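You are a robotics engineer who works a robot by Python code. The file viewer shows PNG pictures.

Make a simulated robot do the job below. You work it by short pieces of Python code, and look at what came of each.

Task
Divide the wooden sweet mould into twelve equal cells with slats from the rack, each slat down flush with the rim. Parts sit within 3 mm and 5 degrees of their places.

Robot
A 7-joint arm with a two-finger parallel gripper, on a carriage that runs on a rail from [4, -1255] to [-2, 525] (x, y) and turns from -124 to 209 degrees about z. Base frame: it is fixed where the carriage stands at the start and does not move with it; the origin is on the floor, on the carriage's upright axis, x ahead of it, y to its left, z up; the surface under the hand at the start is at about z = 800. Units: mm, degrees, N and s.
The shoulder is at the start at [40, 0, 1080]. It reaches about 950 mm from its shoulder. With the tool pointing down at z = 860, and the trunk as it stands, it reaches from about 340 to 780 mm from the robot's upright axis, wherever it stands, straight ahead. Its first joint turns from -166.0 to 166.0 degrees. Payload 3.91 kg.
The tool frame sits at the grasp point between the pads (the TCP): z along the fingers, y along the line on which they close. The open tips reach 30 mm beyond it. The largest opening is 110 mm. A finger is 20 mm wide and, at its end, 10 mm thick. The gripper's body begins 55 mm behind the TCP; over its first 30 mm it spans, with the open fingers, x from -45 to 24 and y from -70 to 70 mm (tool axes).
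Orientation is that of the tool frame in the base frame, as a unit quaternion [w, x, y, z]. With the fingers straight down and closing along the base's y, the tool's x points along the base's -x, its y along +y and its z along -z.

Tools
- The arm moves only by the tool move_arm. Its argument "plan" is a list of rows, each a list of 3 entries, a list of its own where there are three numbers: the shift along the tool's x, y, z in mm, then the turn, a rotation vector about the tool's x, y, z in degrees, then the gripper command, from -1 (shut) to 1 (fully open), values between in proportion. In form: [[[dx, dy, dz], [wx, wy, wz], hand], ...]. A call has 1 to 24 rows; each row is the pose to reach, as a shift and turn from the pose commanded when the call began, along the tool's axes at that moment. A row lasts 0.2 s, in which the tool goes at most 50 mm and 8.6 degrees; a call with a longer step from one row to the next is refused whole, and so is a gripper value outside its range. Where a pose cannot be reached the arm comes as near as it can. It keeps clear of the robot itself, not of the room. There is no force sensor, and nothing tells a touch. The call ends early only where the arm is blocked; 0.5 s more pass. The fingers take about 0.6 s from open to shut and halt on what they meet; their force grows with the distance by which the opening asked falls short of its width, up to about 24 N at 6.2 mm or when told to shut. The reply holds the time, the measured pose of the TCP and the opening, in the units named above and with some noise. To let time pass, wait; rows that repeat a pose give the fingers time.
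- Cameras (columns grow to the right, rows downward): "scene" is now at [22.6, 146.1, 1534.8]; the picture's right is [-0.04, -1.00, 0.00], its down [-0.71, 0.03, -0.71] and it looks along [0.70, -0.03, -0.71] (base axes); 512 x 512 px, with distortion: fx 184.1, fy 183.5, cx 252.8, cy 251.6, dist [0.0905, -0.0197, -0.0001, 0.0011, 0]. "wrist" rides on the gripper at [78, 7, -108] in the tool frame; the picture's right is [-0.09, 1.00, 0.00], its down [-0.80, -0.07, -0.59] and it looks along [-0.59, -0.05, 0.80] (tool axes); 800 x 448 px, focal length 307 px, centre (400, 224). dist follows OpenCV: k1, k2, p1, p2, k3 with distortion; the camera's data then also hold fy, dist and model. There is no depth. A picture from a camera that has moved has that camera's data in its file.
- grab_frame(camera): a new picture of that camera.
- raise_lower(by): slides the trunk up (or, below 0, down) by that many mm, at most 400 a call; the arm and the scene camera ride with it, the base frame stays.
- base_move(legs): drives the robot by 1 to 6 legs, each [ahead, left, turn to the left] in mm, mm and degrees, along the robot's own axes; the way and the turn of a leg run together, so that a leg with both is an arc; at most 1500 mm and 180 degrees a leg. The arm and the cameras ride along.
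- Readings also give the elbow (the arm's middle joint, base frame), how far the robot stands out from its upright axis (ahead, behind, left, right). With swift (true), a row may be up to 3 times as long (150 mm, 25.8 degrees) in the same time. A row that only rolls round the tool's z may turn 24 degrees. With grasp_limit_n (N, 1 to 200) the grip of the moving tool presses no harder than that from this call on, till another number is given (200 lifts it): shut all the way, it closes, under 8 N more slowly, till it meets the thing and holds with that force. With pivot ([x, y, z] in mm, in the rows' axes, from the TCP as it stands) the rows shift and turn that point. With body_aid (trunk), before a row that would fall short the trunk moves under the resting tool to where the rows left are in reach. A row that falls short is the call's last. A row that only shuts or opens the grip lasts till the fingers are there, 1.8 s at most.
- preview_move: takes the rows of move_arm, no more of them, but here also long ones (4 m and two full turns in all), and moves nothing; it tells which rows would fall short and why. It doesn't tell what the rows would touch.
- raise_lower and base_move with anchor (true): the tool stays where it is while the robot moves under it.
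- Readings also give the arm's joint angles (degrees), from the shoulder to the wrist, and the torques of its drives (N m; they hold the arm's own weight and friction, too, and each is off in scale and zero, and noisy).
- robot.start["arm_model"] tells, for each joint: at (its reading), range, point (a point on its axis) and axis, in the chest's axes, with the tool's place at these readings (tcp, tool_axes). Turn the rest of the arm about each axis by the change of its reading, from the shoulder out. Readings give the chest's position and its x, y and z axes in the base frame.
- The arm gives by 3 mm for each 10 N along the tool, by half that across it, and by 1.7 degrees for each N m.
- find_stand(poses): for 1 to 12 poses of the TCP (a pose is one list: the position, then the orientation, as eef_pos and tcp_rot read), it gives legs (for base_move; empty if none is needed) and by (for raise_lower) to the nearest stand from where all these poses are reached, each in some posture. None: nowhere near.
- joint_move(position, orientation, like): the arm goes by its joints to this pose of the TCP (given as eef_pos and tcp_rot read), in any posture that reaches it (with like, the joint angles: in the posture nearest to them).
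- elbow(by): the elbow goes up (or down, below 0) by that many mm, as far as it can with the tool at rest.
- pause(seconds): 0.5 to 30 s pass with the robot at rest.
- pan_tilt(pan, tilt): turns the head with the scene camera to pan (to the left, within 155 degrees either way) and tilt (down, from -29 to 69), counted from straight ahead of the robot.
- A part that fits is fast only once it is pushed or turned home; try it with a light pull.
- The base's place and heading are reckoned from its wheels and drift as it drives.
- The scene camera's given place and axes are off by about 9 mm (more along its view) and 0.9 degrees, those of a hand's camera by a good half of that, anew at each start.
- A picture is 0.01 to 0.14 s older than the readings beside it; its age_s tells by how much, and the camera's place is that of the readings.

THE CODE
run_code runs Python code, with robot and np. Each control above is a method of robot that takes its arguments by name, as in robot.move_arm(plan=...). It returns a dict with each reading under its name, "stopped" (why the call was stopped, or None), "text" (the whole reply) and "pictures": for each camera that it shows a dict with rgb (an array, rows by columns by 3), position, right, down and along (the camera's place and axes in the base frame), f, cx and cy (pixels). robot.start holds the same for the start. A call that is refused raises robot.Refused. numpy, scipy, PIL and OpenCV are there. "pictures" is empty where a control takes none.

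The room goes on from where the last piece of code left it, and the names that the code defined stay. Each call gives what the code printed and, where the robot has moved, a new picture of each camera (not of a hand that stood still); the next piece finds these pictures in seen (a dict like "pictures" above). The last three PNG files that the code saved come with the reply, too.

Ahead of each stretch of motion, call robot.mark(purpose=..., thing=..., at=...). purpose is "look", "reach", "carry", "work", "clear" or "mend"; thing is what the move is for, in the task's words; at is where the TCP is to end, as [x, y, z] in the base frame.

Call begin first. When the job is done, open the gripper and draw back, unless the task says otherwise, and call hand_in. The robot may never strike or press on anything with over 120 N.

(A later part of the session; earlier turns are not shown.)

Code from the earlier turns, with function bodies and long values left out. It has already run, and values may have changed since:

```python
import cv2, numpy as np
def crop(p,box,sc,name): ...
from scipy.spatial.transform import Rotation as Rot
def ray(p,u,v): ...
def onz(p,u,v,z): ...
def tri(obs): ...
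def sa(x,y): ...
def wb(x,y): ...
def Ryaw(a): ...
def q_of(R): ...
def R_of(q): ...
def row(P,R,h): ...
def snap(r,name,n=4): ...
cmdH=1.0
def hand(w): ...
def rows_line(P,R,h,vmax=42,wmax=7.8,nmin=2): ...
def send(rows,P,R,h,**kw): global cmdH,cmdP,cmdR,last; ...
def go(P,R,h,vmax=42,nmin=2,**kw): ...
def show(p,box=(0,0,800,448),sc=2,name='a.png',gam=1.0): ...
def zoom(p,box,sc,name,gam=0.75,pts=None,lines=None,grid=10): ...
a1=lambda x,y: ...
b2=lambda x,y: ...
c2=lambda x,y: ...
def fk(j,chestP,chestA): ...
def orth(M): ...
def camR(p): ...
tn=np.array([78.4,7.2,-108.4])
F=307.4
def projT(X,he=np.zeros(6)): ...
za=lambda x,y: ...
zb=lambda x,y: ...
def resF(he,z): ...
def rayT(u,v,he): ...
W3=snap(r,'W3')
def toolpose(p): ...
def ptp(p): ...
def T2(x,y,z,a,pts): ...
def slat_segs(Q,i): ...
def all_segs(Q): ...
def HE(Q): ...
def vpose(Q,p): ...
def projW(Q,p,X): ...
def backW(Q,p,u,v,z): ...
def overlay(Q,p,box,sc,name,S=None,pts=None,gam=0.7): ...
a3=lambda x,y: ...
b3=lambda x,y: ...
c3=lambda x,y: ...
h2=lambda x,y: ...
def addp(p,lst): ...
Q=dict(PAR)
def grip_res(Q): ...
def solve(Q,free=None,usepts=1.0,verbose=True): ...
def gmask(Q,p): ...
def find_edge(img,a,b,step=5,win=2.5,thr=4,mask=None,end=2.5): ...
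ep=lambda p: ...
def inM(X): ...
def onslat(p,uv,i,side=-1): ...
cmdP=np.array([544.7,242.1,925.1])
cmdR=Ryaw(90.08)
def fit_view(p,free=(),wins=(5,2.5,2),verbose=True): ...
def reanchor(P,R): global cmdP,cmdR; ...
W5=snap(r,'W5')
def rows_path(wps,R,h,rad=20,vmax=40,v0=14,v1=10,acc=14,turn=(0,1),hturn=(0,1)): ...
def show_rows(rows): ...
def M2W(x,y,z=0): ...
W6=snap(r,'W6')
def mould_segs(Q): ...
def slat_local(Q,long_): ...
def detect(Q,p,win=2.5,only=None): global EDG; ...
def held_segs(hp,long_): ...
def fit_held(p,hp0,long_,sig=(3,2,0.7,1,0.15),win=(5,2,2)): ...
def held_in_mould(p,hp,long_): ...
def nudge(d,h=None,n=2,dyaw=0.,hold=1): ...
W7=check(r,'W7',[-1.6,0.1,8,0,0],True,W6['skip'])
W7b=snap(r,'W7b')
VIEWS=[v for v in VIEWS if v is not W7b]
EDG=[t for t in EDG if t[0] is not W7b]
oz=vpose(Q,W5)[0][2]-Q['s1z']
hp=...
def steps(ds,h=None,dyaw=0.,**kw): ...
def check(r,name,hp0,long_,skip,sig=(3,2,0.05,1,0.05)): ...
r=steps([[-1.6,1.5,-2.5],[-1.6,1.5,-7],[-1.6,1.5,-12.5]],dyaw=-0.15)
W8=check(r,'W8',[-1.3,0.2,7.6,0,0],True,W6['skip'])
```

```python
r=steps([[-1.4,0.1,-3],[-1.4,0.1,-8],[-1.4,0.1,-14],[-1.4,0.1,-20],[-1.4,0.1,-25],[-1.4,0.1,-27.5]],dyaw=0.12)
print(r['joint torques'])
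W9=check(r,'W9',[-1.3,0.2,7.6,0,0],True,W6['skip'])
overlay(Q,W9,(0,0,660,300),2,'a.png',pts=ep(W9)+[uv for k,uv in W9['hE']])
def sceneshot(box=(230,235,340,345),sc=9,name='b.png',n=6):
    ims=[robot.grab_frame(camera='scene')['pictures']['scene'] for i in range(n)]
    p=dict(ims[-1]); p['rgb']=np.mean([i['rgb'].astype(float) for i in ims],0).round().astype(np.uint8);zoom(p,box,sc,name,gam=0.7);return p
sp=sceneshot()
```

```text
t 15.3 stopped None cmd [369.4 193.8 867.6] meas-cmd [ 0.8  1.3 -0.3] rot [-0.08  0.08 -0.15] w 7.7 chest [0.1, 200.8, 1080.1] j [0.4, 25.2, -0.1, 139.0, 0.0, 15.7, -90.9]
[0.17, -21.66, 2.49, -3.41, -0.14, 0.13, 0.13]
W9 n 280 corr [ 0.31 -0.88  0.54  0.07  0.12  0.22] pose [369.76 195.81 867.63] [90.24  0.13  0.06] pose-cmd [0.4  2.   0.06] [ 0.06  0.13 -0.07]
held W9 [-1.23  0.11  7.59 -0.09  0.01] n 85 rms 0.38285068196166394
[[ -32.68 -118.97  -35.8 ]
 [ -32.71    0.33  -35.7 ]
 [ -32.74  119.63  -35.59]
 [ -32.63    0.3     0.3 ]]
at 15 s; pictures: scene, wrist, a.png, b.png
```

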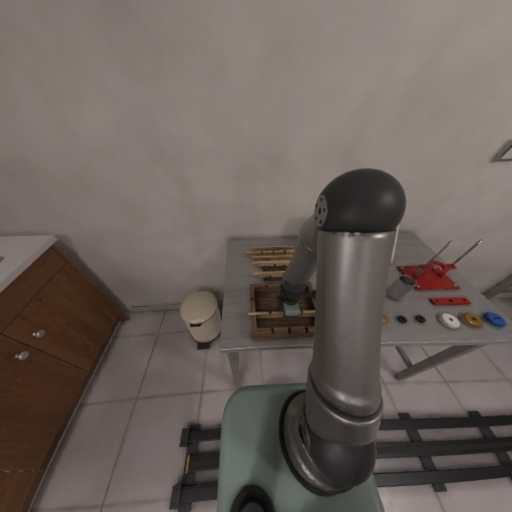

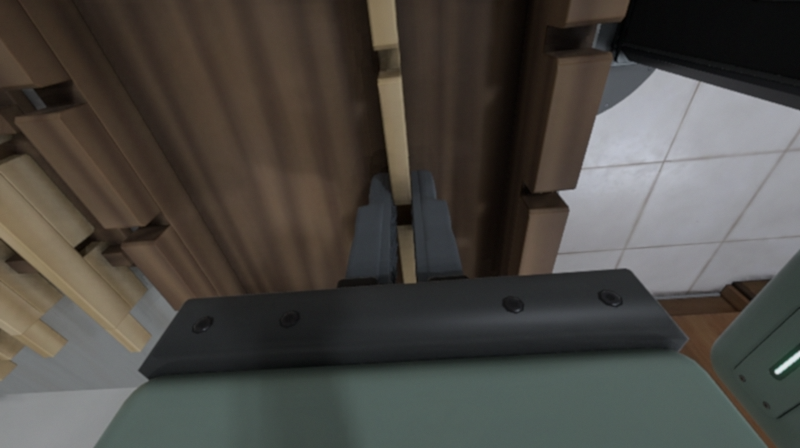

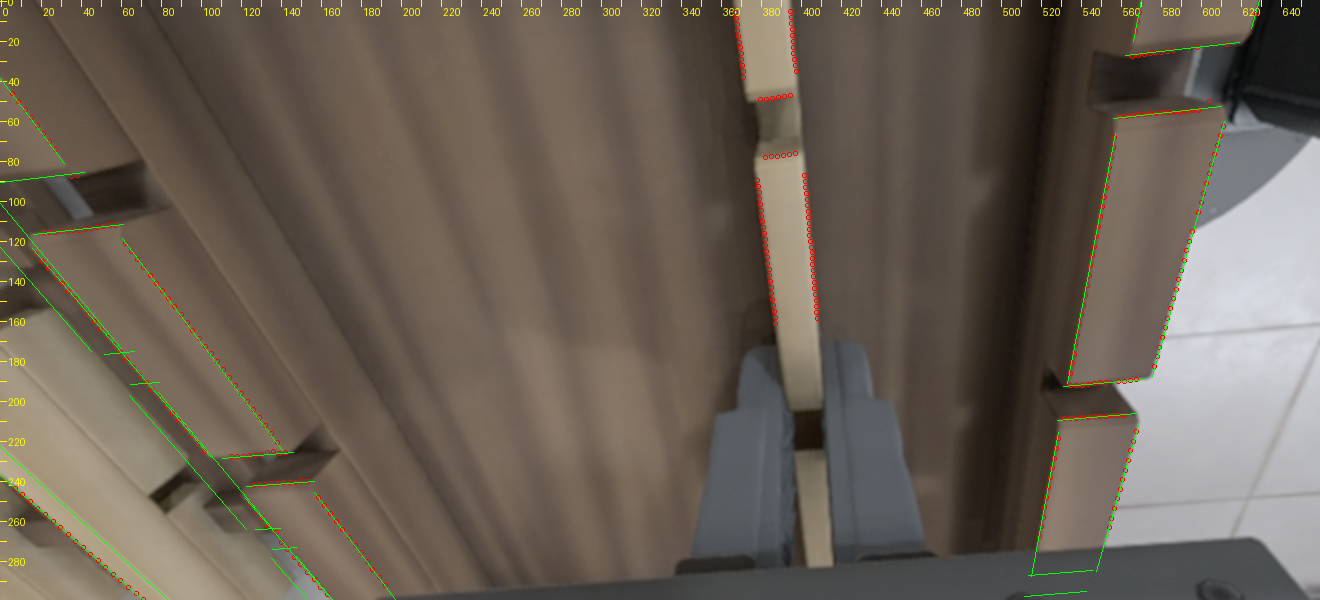

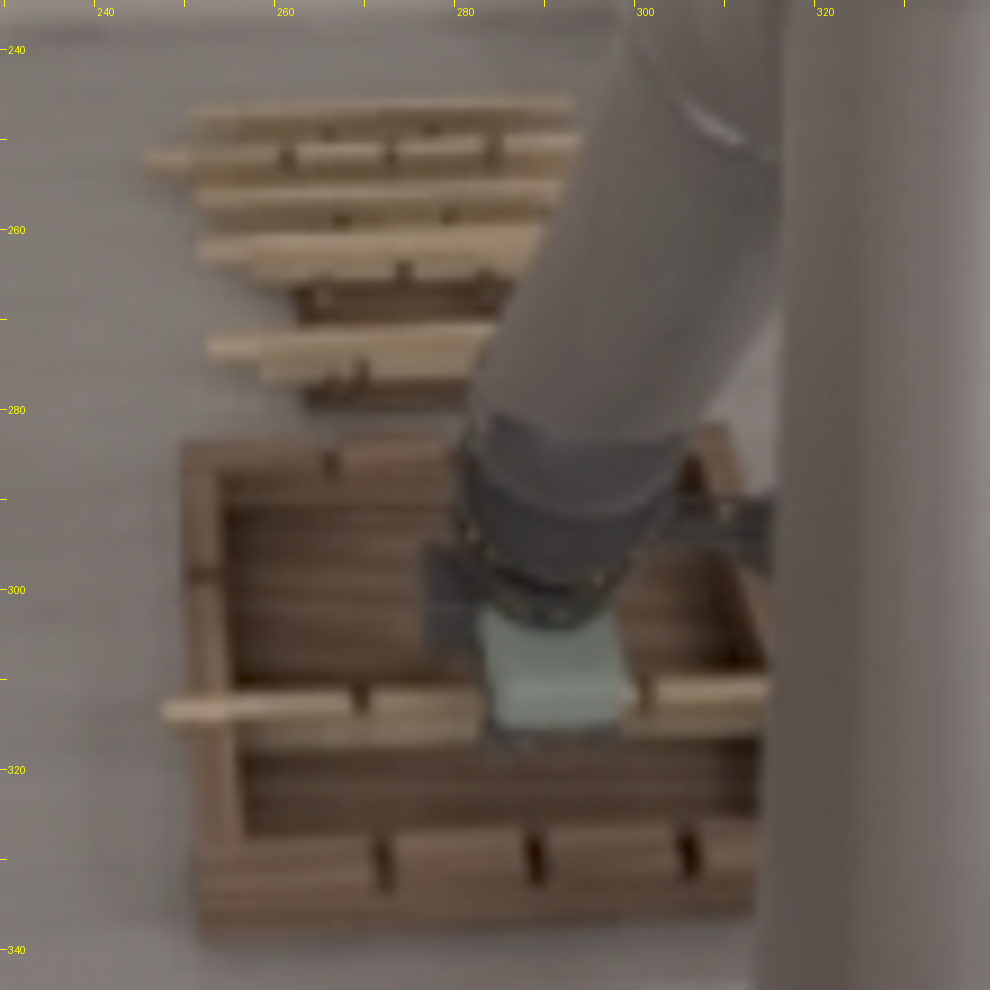

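```python
P,R=vpose(Q,W9)
robot.mark(purpose='clear',thing='first long slat',at=[float(cmdP[0]),float(cmdP[1]),905.])
r=send([row(cmdP,cmdR,hand(20)),row(cmdP+[0,0,12],cmdR,hand(20)),row(cmdP+[0,0,36],cmdR,hand(20))],cmdP+[0,0,36],cmdR,hand(20))
W10=snap(r,'W10')
Q.update(s1x=M2W(-32.5,0)[0],s1y=M2W(-32.5,0)[1]) if False else None
show(W10,gam=0.75)
```

```text
t 16.6 stopped None cmd [369.4 193.8 903.6] meas-cmd [0.2 1.7 0.9] rot [-0.16 -0.   -0.15] w 20.7 chest [0.4, 200.8, 1080.1] j [1.0, 18.7, 0.2, 138.9, -0.3, 22.3, -90.8]
at 17 s; pictures: scene, wrist, a.png
```

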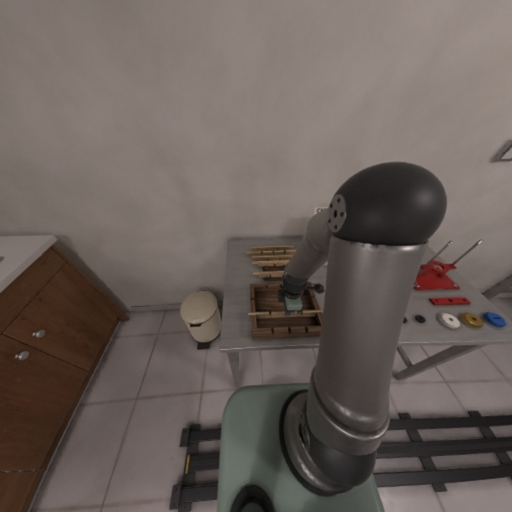

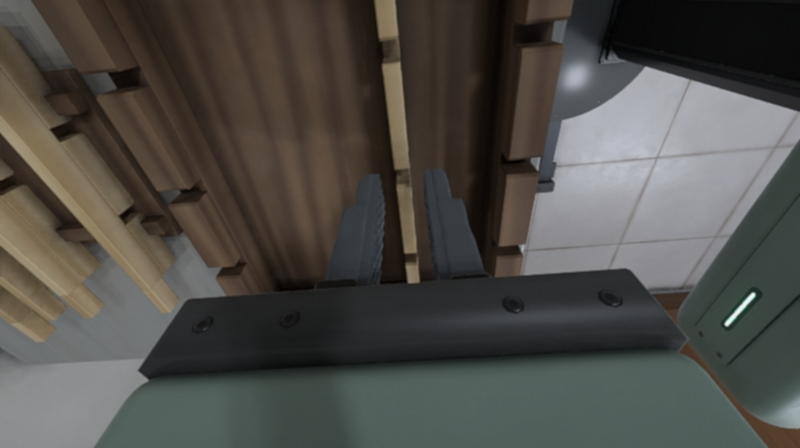

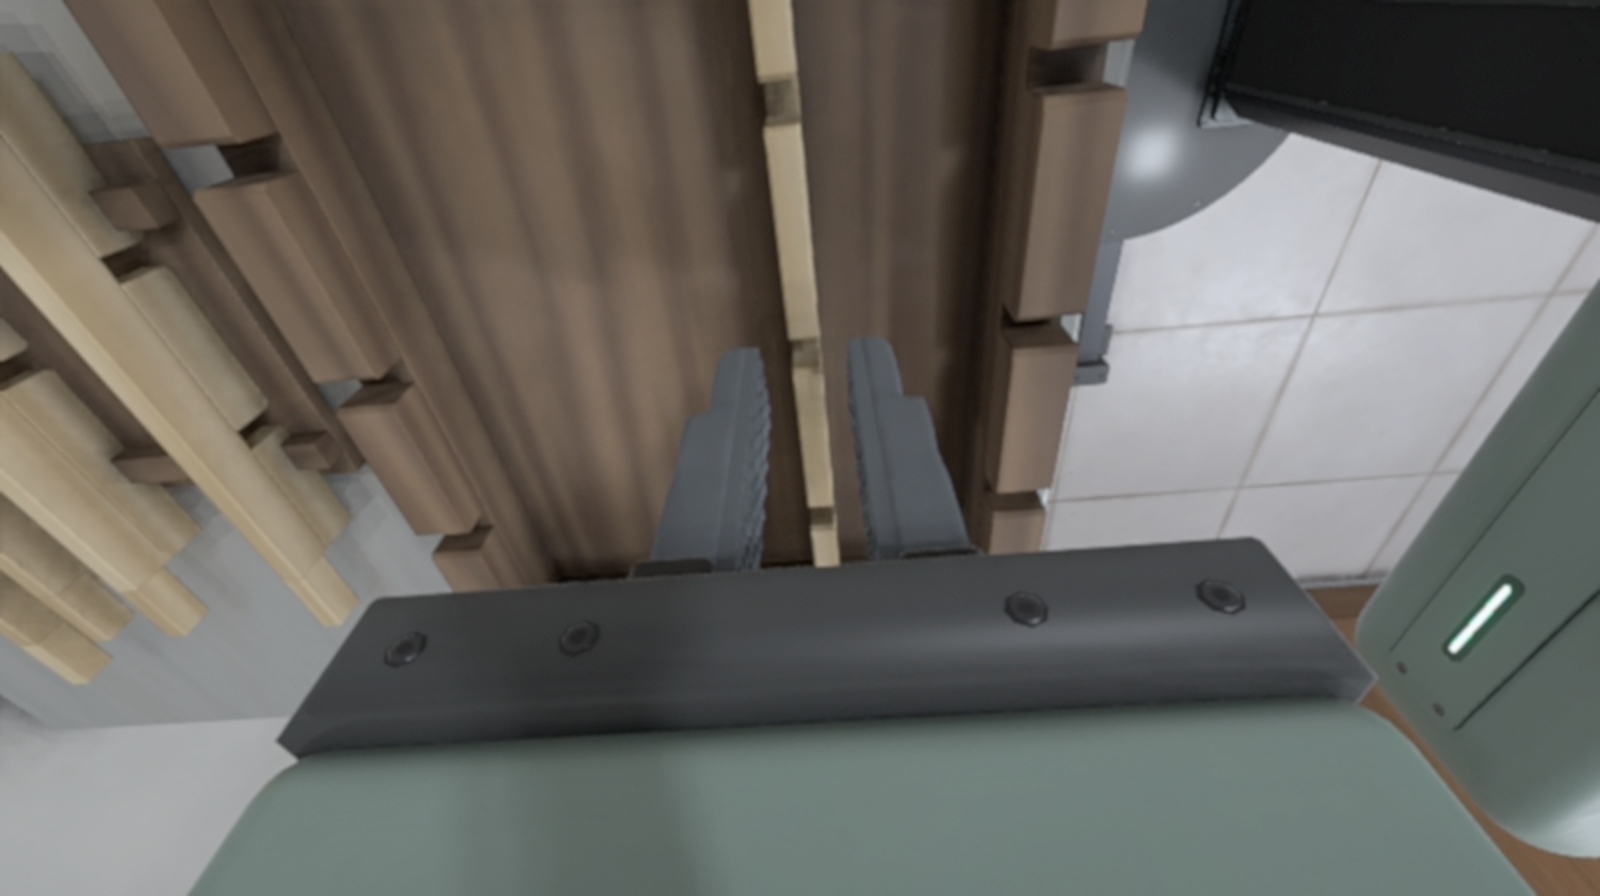

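```python
reanchor(cmdP+[0.3,1.2,0.2],cmdR)
g=np.array([Q['s5x'],Q['s5y'],Q['s5z']+8]);Rt=Ryaw(90+Q['s5a'])
robot.mark(purpose='reach',thing='second long slat',at=[float(x) for x in g])
tg=g+[0,0,31]
rows=rows_path([[cmdP[0]+40,cmdP[1],912],[tg[0]-12,tg[1],912],tg],Rt,hand(20),rad=[20,25],v0=18,vmax=46,acc=16,v1=12);show_rows(rows)
r=send(rows,tg,Rt,hand(20))
W11=snap(r,'W11');W11['skip']=['s1','m'];fit_view(W11,wins=(6,3,2))
overlay(Q,W11,(0,0,800,300),2,'a.png',pts=ep(W11))
```

```text
[387.3 195.  907.4] 0.0 -0.64
[421.  195.2 911.8] 0.0 -0.64
[461.5 195.6 912. ] 0.0 -0.64
[502.  196.1 912. ] 0.0 -0.64
[542.5 196.6 912. ] 0.0 -0.64
[583.1 197.1 912. ] 0.0 -0.64
[623.6 197.5 912. ] 0.0 -0.64
[664.1 198.  912. ] 0.0 -0.64
[704.5 198.5 910.7] 0.0 -0.64
[726.  198.7 894.1] 0.0 -0.64
[730.9 198.7 883.2] 0.0 -0.64
t 19.1 stopped None cmd [730.9 198.7 883.2] meas-cmd [ 1.  -1.7 -0.7] rot [-0.08  0.08 -0.13] w 20.7 chest [0.1, 200.8, 1080.4] j [0.5, 63.1, 1.1, 54.2, -1.2, 62.8, -89.8]
W11 n 285 corr [-1.03 -0.02 -1.04  0.16  0.13 -0.03] pose [732.12 198.75 882.15] [90.13  0.09  0.07] pose-cmd [ 1.2   0.09 -1.02] [ 0.07  0.09 -0.16]
at 19 s; pictures: scene, wrist, a.png
```

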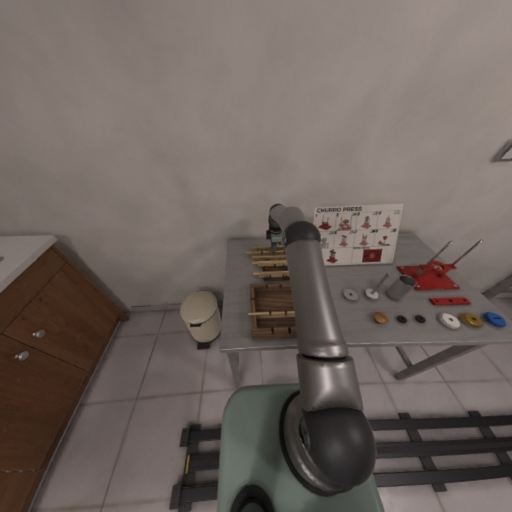

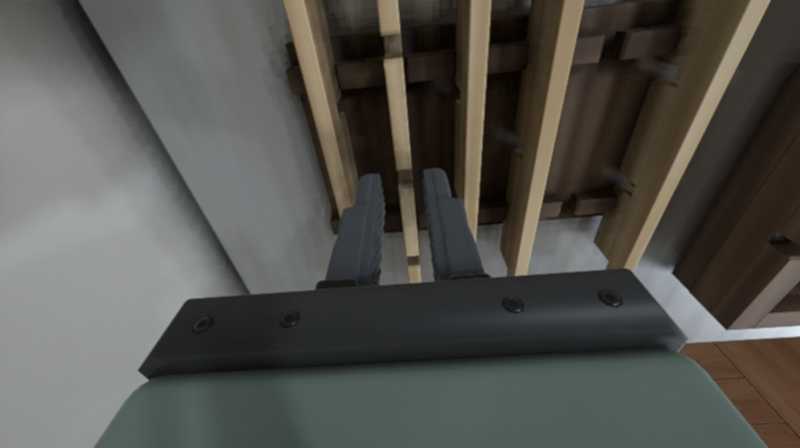

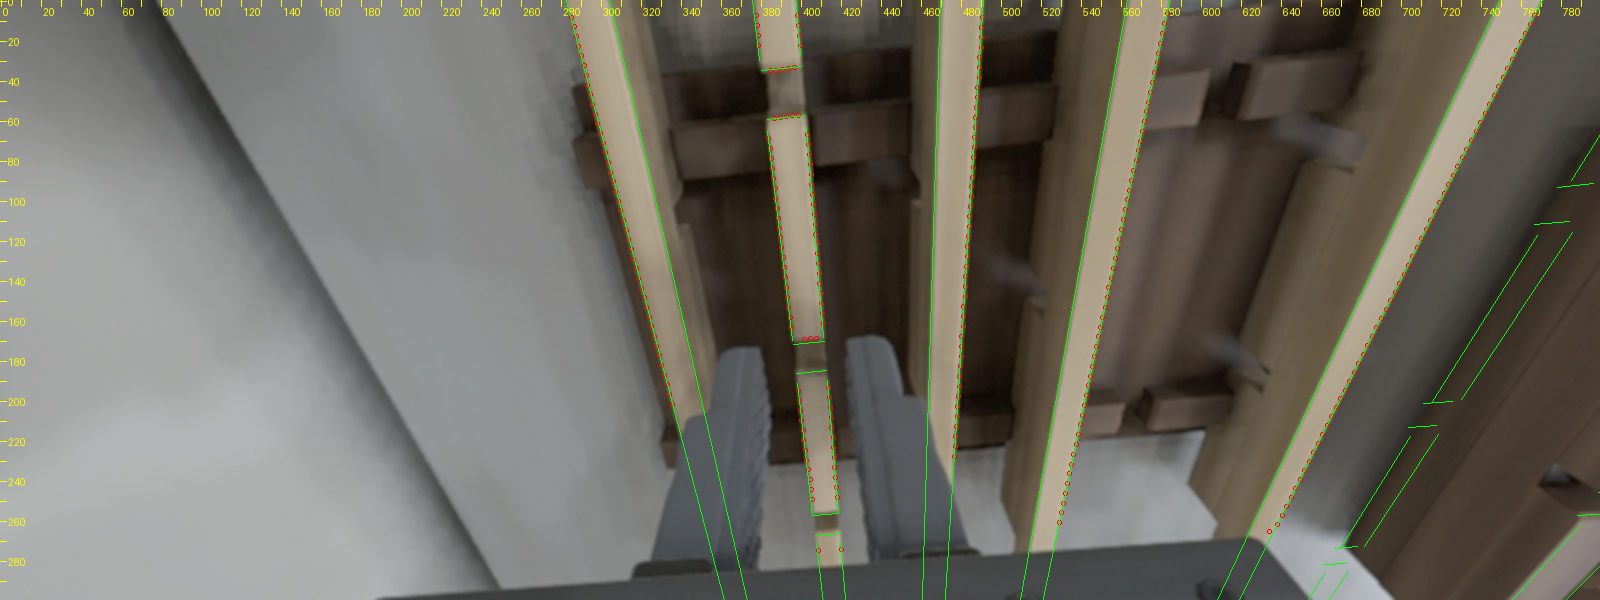

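```python
f=solve(Q,usepts=0.4)
P,R=vpose(Q,W11);g=np.array([Q['s5x'],Q['s5y'],Q['s5z']+8]);d=g-P;print(d)
dy=90+Q['s5a']-Rot.from_matrix(R@Ryaw(0).T).as_euler('zyx',degrees=True)[0];print(dy)
tg=cmdP+d;Rt=Rot.from_euler('z',dy,degrees=True).as_matrix()@cmdR
rows=[row(cmdP+d*[1,1,.35],Rt,hand(20)),row(cmdP+d*[1,1,.75],Rt,hand(20)),row(tg,Rt,hand(20)),row(tg,Rt,-1)]
r=send(rows,tg,Rt,-1)
W12=snap(r,'W12');W12['skip']=['s1','s5','m'];fit_view(W12,wins=(6,3,2))
oz=vpose(Q,W12)[0][2]-Q['s5z'];print(oz);hp=fit_held(W12,[0,0,oz,0,0],True,sig=(3,2,0.05,1,0.05))
overlay(Q,W12,(0,0,800,300),2,'a.png',pts=ep(W12)+[uv for k,uv in W12['hE']])
zoom(W6,(0,150,220,330),6,'b.png',gam=0.7)
```

```text
rms 0.5160232573564163 mx 402.20±0.28; my 197.17±0.56; mz 859.56±1.70; myaw 0.28±0.08; ix 180.01±0.29; iy 240.48±0.38; wall 17.89±0.04; nw 8.99±0.03; px 64.89±0.27; py 62.39±0.10; th 8.26±0.05; Ll 299.40±0.71; Ls 239.11±0.55; snw 8.90±0.08; s1x 543.97±0.30; s1y 241.42±0.63; s1z 835.71±1.73; s1a -0.29±0.08; s2x 587.60±0.33; s2y 198.15±0.68; s2z 843.18±1.71; s2a 0.47±0.09; s3x 659.71±0.39; s3y 198.50±0.76; s3z 843.42±1.71; s3a 0.41±0.09; s4x 695.59±0.43; s4y 198.47±0.80; s4z 843.66±1.71; s4a 0.43±0.10; s5x 731.60±0.49; s5y 198.89±0.70; s5z 843.53±1.72; s5a 0.32±0.09; s6x 767.78±0.58; s6y 199.20±0.83; s6z 843.17±1.74; s6a 0.15±0.11; h0 1.62±0.54; h1 -1.91±0.20; h2 1.24±1.66; h3 -0.26±0.04; h4 -0.40±0.04; h5 0.42±0.08; g0_0 24.36±1.54; g0_1 44.88±1.21; g0_2 -64.79±1.94; g1_0 24.58±1.63; g1_1 24.51±0.72; g1_2 -64.94±1.98; g2_0 17.34±1.66; g2_1 64.48±1.67; g2_2 -58.15±2.05; g3_0 9.70±0.55; g3_1 55.42±0.44; g3_2 29.26±1.40; g4_0 -9.00±0.63; g4_1 55.63±0.44; g4_2 29.25±1.54
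[ -1.2    0.01 -31.33]
0.14374577343667738
t 20.5 stopped None cmd [729.7 198.7 851.8] meas-cmd [ 1.  -0.8  0.1] rot [ 0.08 -0.08 -0.27] w 7.5 chest [0.2, 200.8, 1080.3] j [0.6, 65.2, 1.2, 55.1, -1.3, 59.7, -89.7]
W12 n 213 corr [-0.21 -0.01 -0.3   0.09 -0.14  0.  ] pose [730.78 198.98 852.12] [90.18 -0.21  0.02] pose-cmd [1.06 0.31 0.27] [ 0.02 -0.21 -0.25]
8.595082605910306
held W12 [ 0.03  0.23  8.6  -0.06 -0.  ] n 86 rms 0.334164797130864
at 21 s; pictures: scene, wrist, a.png, b.png
```

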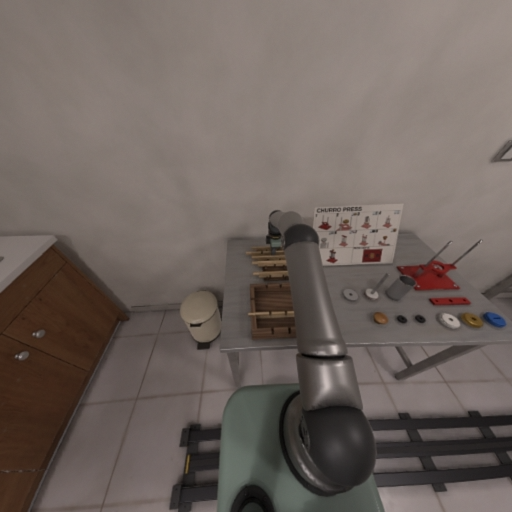

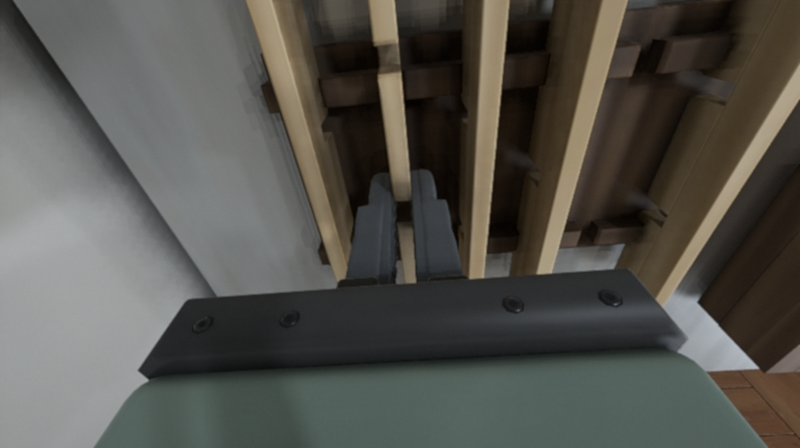

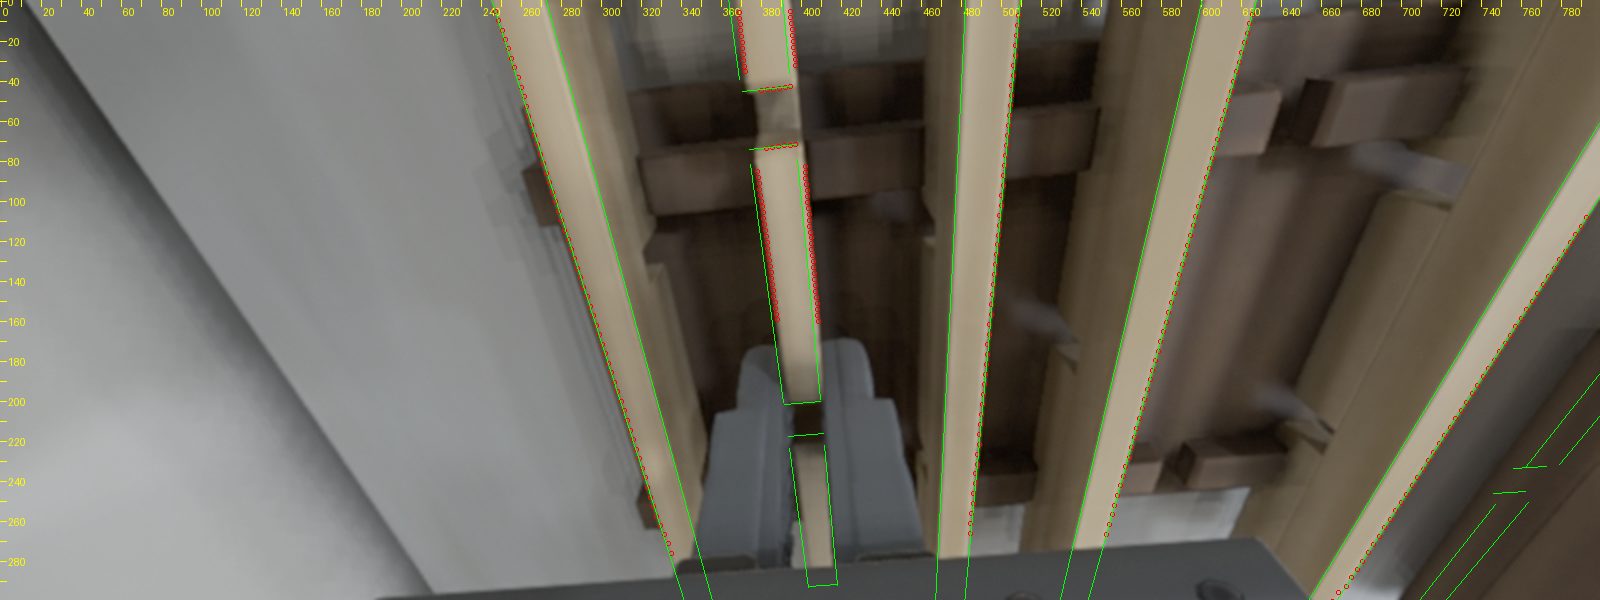

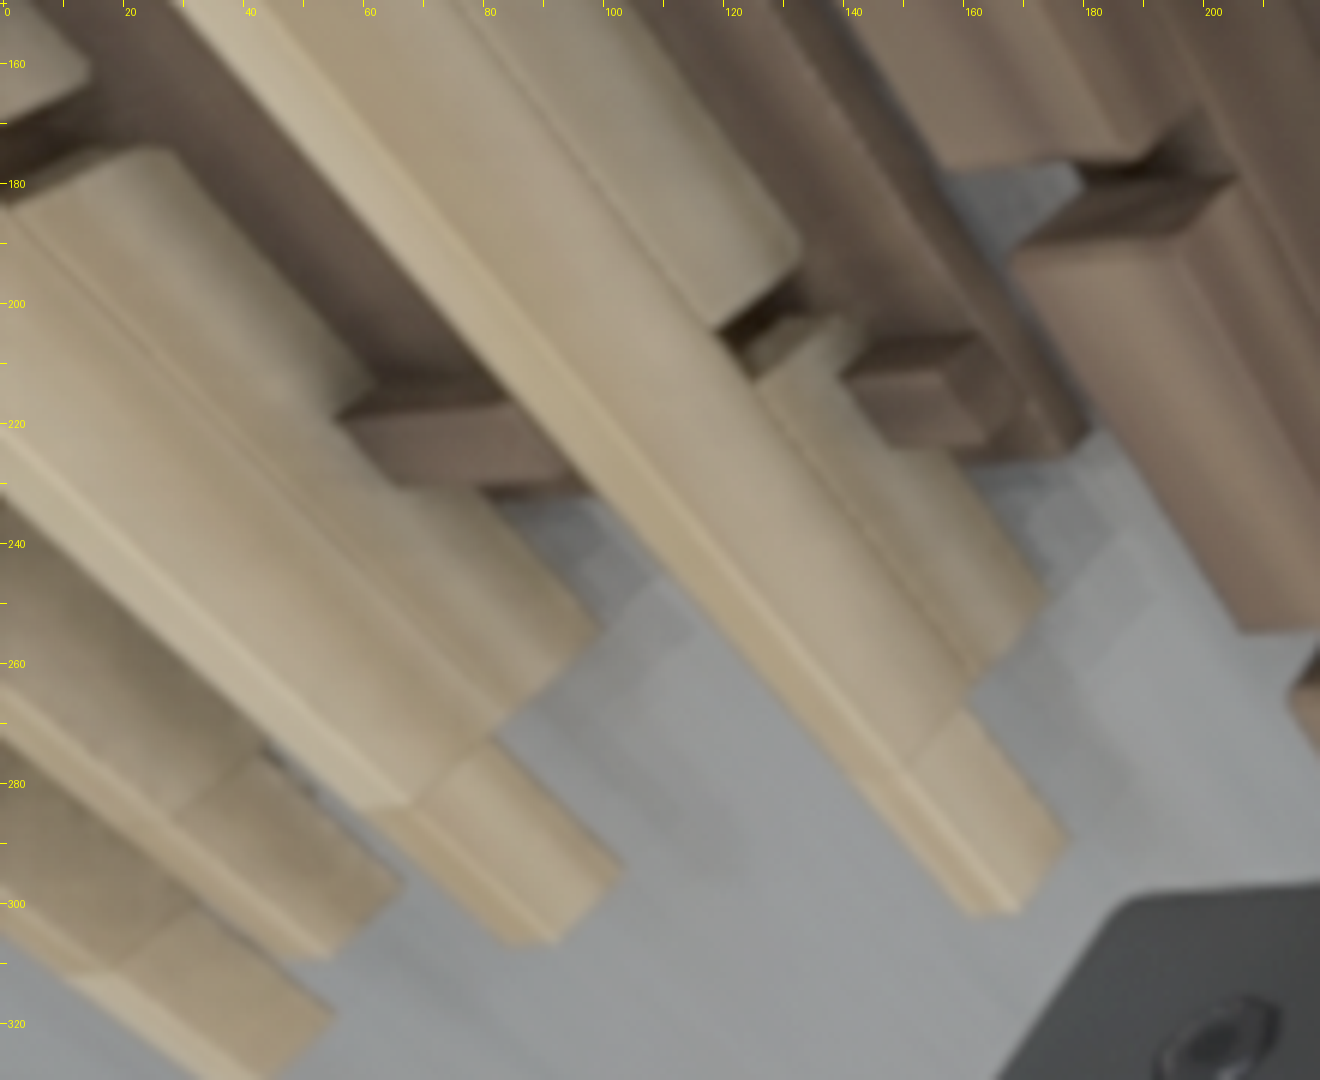

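```python
hp5=hp.copy()
P,R=vpose(Q,W12)
reanchor(cmdP+[0.5,0.5,0.2],Ryaw(90.28))
def tcp_for(mx,my,bottom,hp,yaw):
    Rt=Ryaw(yaw+Q['myaw']+hp[3]);return M2W(mx,my,bottom+36)-Rt@hp[:3],Rt
tg,Rt=tcp_for(32.5,0,5,hp5,90);print(tg)
robot.mark(purpose='carry',thing='second long slat',at=[float(x) for x in tg-[0,0,41]])
rows=rows_path([[cmdP[0],cmdP[1],927],[tg[0],tg[1],927],tg],Rt,-1,rad=[22,14],v0=12,vmax=46,acc=13,v1=4,turn=(0.3,0.9));show_rows(rows)
r=send(rows,tg,Rt,-1)
W13=check(r,'W13',hp5,True,['s1','s5','s3','s4','s6'])
overlay(Q,W13,(0,0,800,300),2,'a.png',pts=ep(W13)+[uv for k,uv in W13['hE']])
```

```text
[434.94 197.36 909.16]
[730.2 199.2 864. ] 0.0 -1.0
[730.2 199.2 889. ] 0.0 -1.0
[721.4 199.1 924. ] 0.0 -1.0
[680.4 198.9 927. ] 0.0 -1.0
[639.  198.6 927. ] 0.0 -1.0
[597.6 198.4 927. ] 0.0 -1.0
[556.2 198.1 927. ] 0.0 -1.0
[514.8 197.9 927. ] 0.0 -1.0
[473.4 197.6 927. ] 0.1 -1.0
[443.5 197.4 926.3] 0.1 -1.0
[434.9 197.4 913.2] 0.1 -1.0
[434.9 197.4 909.2] 0.1 -1.0
t 23.4 stopped None cmd [434.9 197.4 909.2] meas-cmd [-0.3 -2.2 -1.8] rot [-0.    0.16 -0.06] w 7.5 chest [0.1, 200.8, 1080.3] j [0.3, 24.3, -0.1, 127.3, 0.0, 28.4, -90.8]
W13 n 292 corr [ 0.46  0.34  0.12  0.01 -0.13  0.11] pose [434.48 196.01 908.02] [90.13 -0.11 -0.07] pose-cmd [-0.46 -1.36 -1.14] [-0.07 -0.11 -0.08]
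held W13 [ 0.05  0.39  8.61 -0.23 -0.01] n 86 rms 0.49476686999805997
[[  32.14 -120.71    3.96]
 [  31.97   -1.41    3.84]
 [  31.81  117.88    3.73]
 [  31.9    -1.38   39.84]]
at 23 s; pictures: scene, wrist, a.png
```

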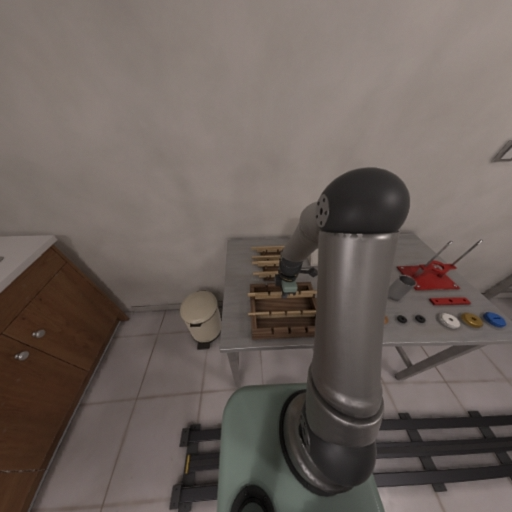

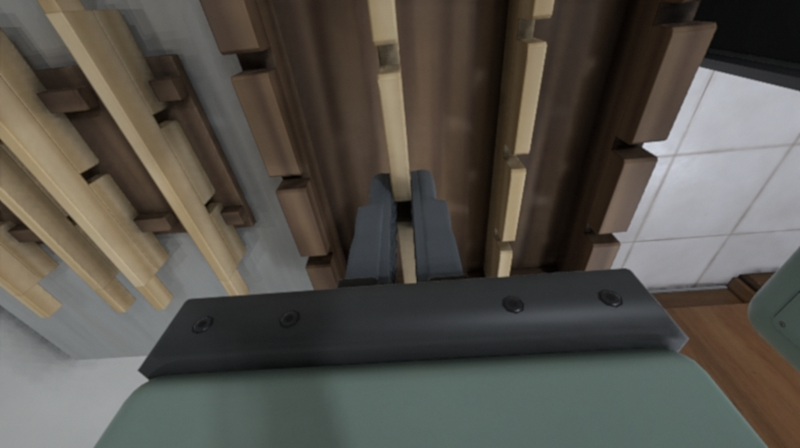

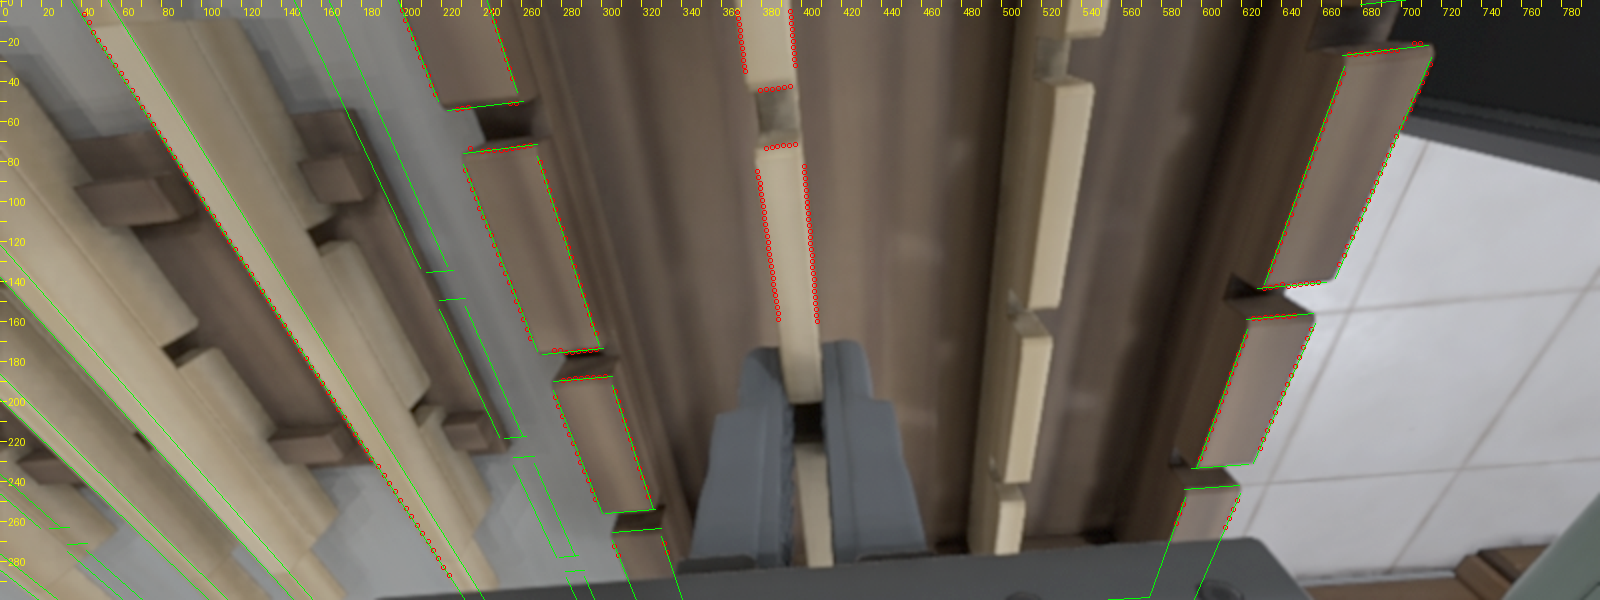

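```python
r=steps([[0.5,1.4,-2],[0.5,1.4,-7],[0.5,1.4,-12.5]])
W14=check(r,'W14',hp5,True,['s1','s5','s3','s4','s6'])
```

```text
t 24.3 stopped None cmd [435.4 198.8 896.7] meas-cmd [ 0.4 -1.6 -1.5] rot [-0.    0.16 -0.06] w 7.5 chest [0.1, 200.8, 1080.3] j [0.2, 26.0, 0.0, 127.4, 0.0, 26.5, -90.5]
W14 n 310 corr [-0.05  0.14 -0.69 -0.04 -0.07 -0.1 ] pose [434.81 197.51 895.45] [90.12 -0.11 -0.01] pose-cmd [-0.62 -1.25 -1.21] [-0.01 -0.11 -0.1 ]
held W14 [ 0.04  0.34  8.6  -0.25 -0.01] n 86 rms 0.2504950988946881
[[  32.54 -119.17   -8.7 ]
 [  32.36    0.13   -8.72]
 [  32.17  119.43   -8.73]
 [  32.29    0.14   27.28]]
at 24 s; pictures: scene, wrist
```

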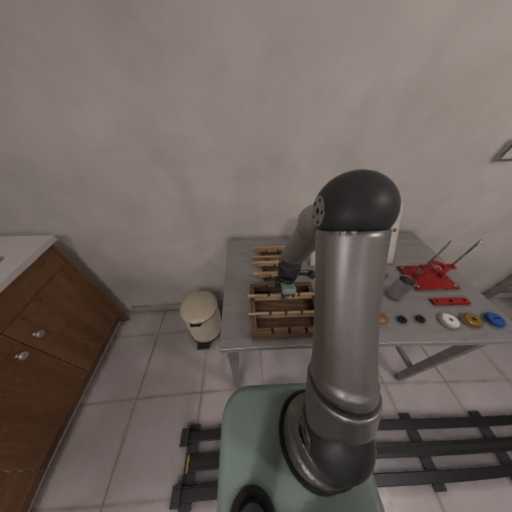

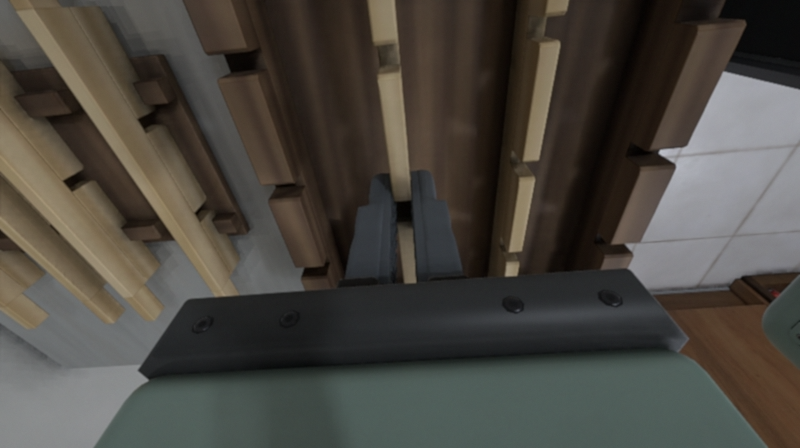

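```python
r=steps([[0.1,-0.1,-4],[0.1,-0.1,-10],[0.1,-0.1,-17],[0.1,-0.1,-24],[0.1,-0.1,-27.6]])
W15=check(r,'W15',hp5,True,['s1','s5','s3','s4','s6'])
overlay(Q,W15,(0,0,800,300),2,'a.png',pts=ep(W15)+[uv for k,uv in W15['hE']])
sp=sceneshot()
```

```text
t 25.6 stopped None cmd [435.5 198.7 869.1] meas-cmd [-0.1 -3.2 -0.4] rot [0.16 0.   0.11] w 7.5 chest [0.1, 200.8, 1080.3] j [0.4, 30.0, 0.1, 127.4, -0.3, 22.6, -90.4]
W15 n 303 corr [-0.61  0.28  0.08  0.09  0.   -0.02] pose [435.35 196.76 868.28] [90.16 -0.    0.01] pose-cmd [-0.19 -1.91 -0.78] [ 0.01 -0.   -0.06]
held W15 [ 0.04  0.13  8.59 -0.17  0.  ] n 86 rms 0.25217094671266876
[[  33.11 -119.91  -35.9 ]
 [  33.02   -0.61  -35.88]
 [  32.93  118.69  -35.86]
 [  33.02   -0.62    0.12]]
at 26 s; pictures: scene, wrist, a.png, b.png
```

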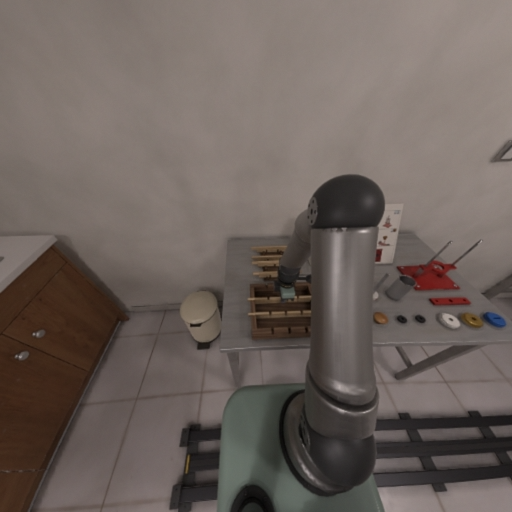

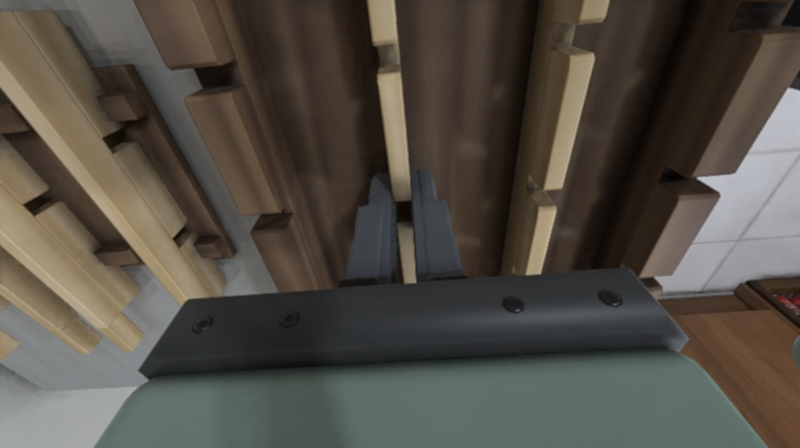

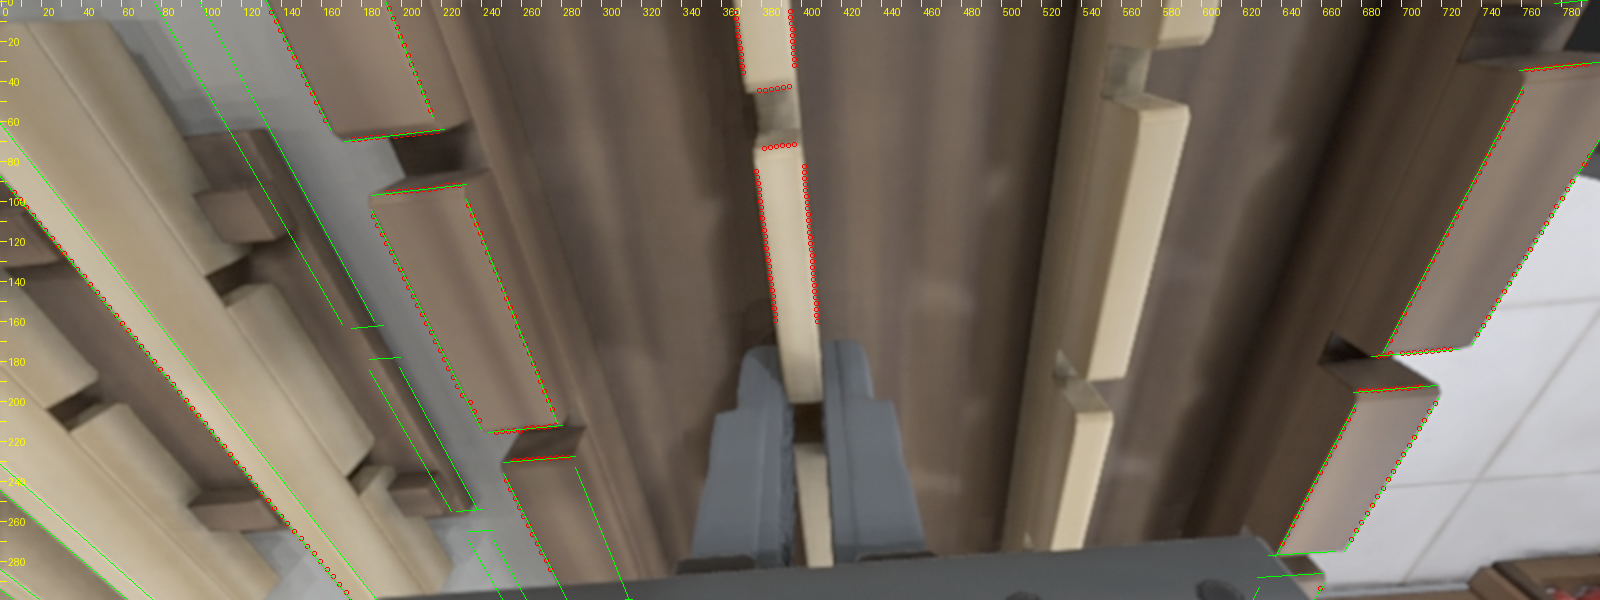

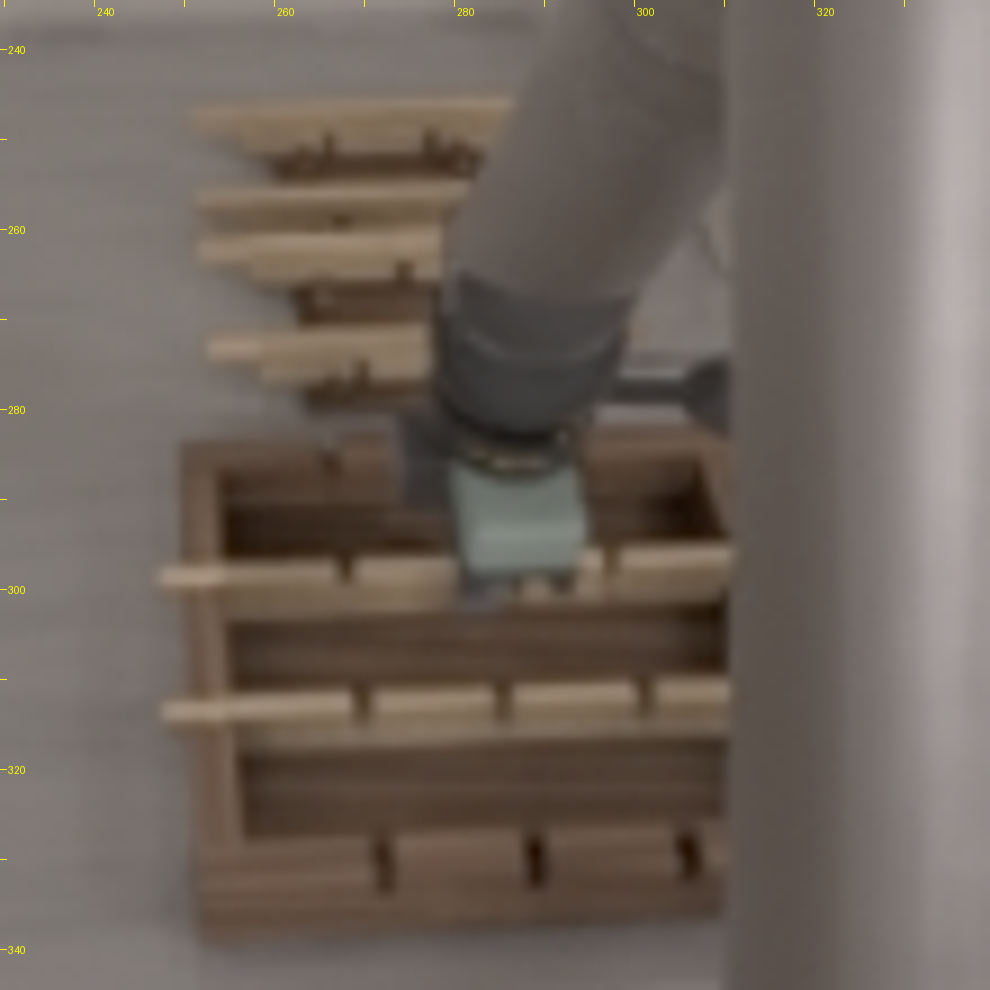

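```python
for p,uvs in [(W13,[h2(150,186),h2(172,224),h2(298,161),h2(320,202),h2(270,432),h2(300,463)]),(W15,[h2(193,192),h2(225,243),h2(188,497),h2(220,531)]),(W11,[h2(1205,68),h2(1203,122),h2(1232,64),h2(1232,118),h2(1125,402),h2(1122,430)]),(W3,[c3(1250,742),c3(1275,817),c3(1420,722),c3(1440,797)])]:
    print(p['name'],[backW(Q,p,*uv,820)[:2] for uv in uvs])
print(tri([({'position':vpose(Q,p)[0]+vpose(Q,p)[1]@(tn+HE(Q)[:3]),'right':p['right'],'down':p['down'],'along':p['along'],'f':F,'cx':399.5,'cy':223.5},*uv) for p,uv in[(W13,h2(298,161)),(W15,h2(193,192))]]))
zoom(W11,(420,0,720,260),5,'a.png',gam=0.6)
zoom(W13,(0,40,280,260),5,'b.png',gam=0.6)
```

```text
W13 [array([627.08, 145.38]), array([628.37, 156.5 ]), array([578.97, 142.95]), array([579.02, 154.56]), array([646.14, 234.36]), array([643.42, 250.  ])]
W15 [array([578.  , 142.49]), array([578.34, 154.73]), array([645.64, 233.56]), array([645.39, 249.45])]
W11 [array([632.9 , 143.12]), array([629.93, 154.88]), array([626.78, 142.88]), array([623.04, 154.64]), array([630.8 , 237.36]), array([629.29, 248.81])]
W3 [array([651.1, 239.6]), array([651.97, 251.34]), array([625.81, 239.13]), array([626.61, 250.7 ])]
(array([580.97, 142.69, 817.88]), [np.float64(0.022950114694626097), np.float64(0.022950114694594185)])
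at 26 s; pictures: a.png, b.png
```

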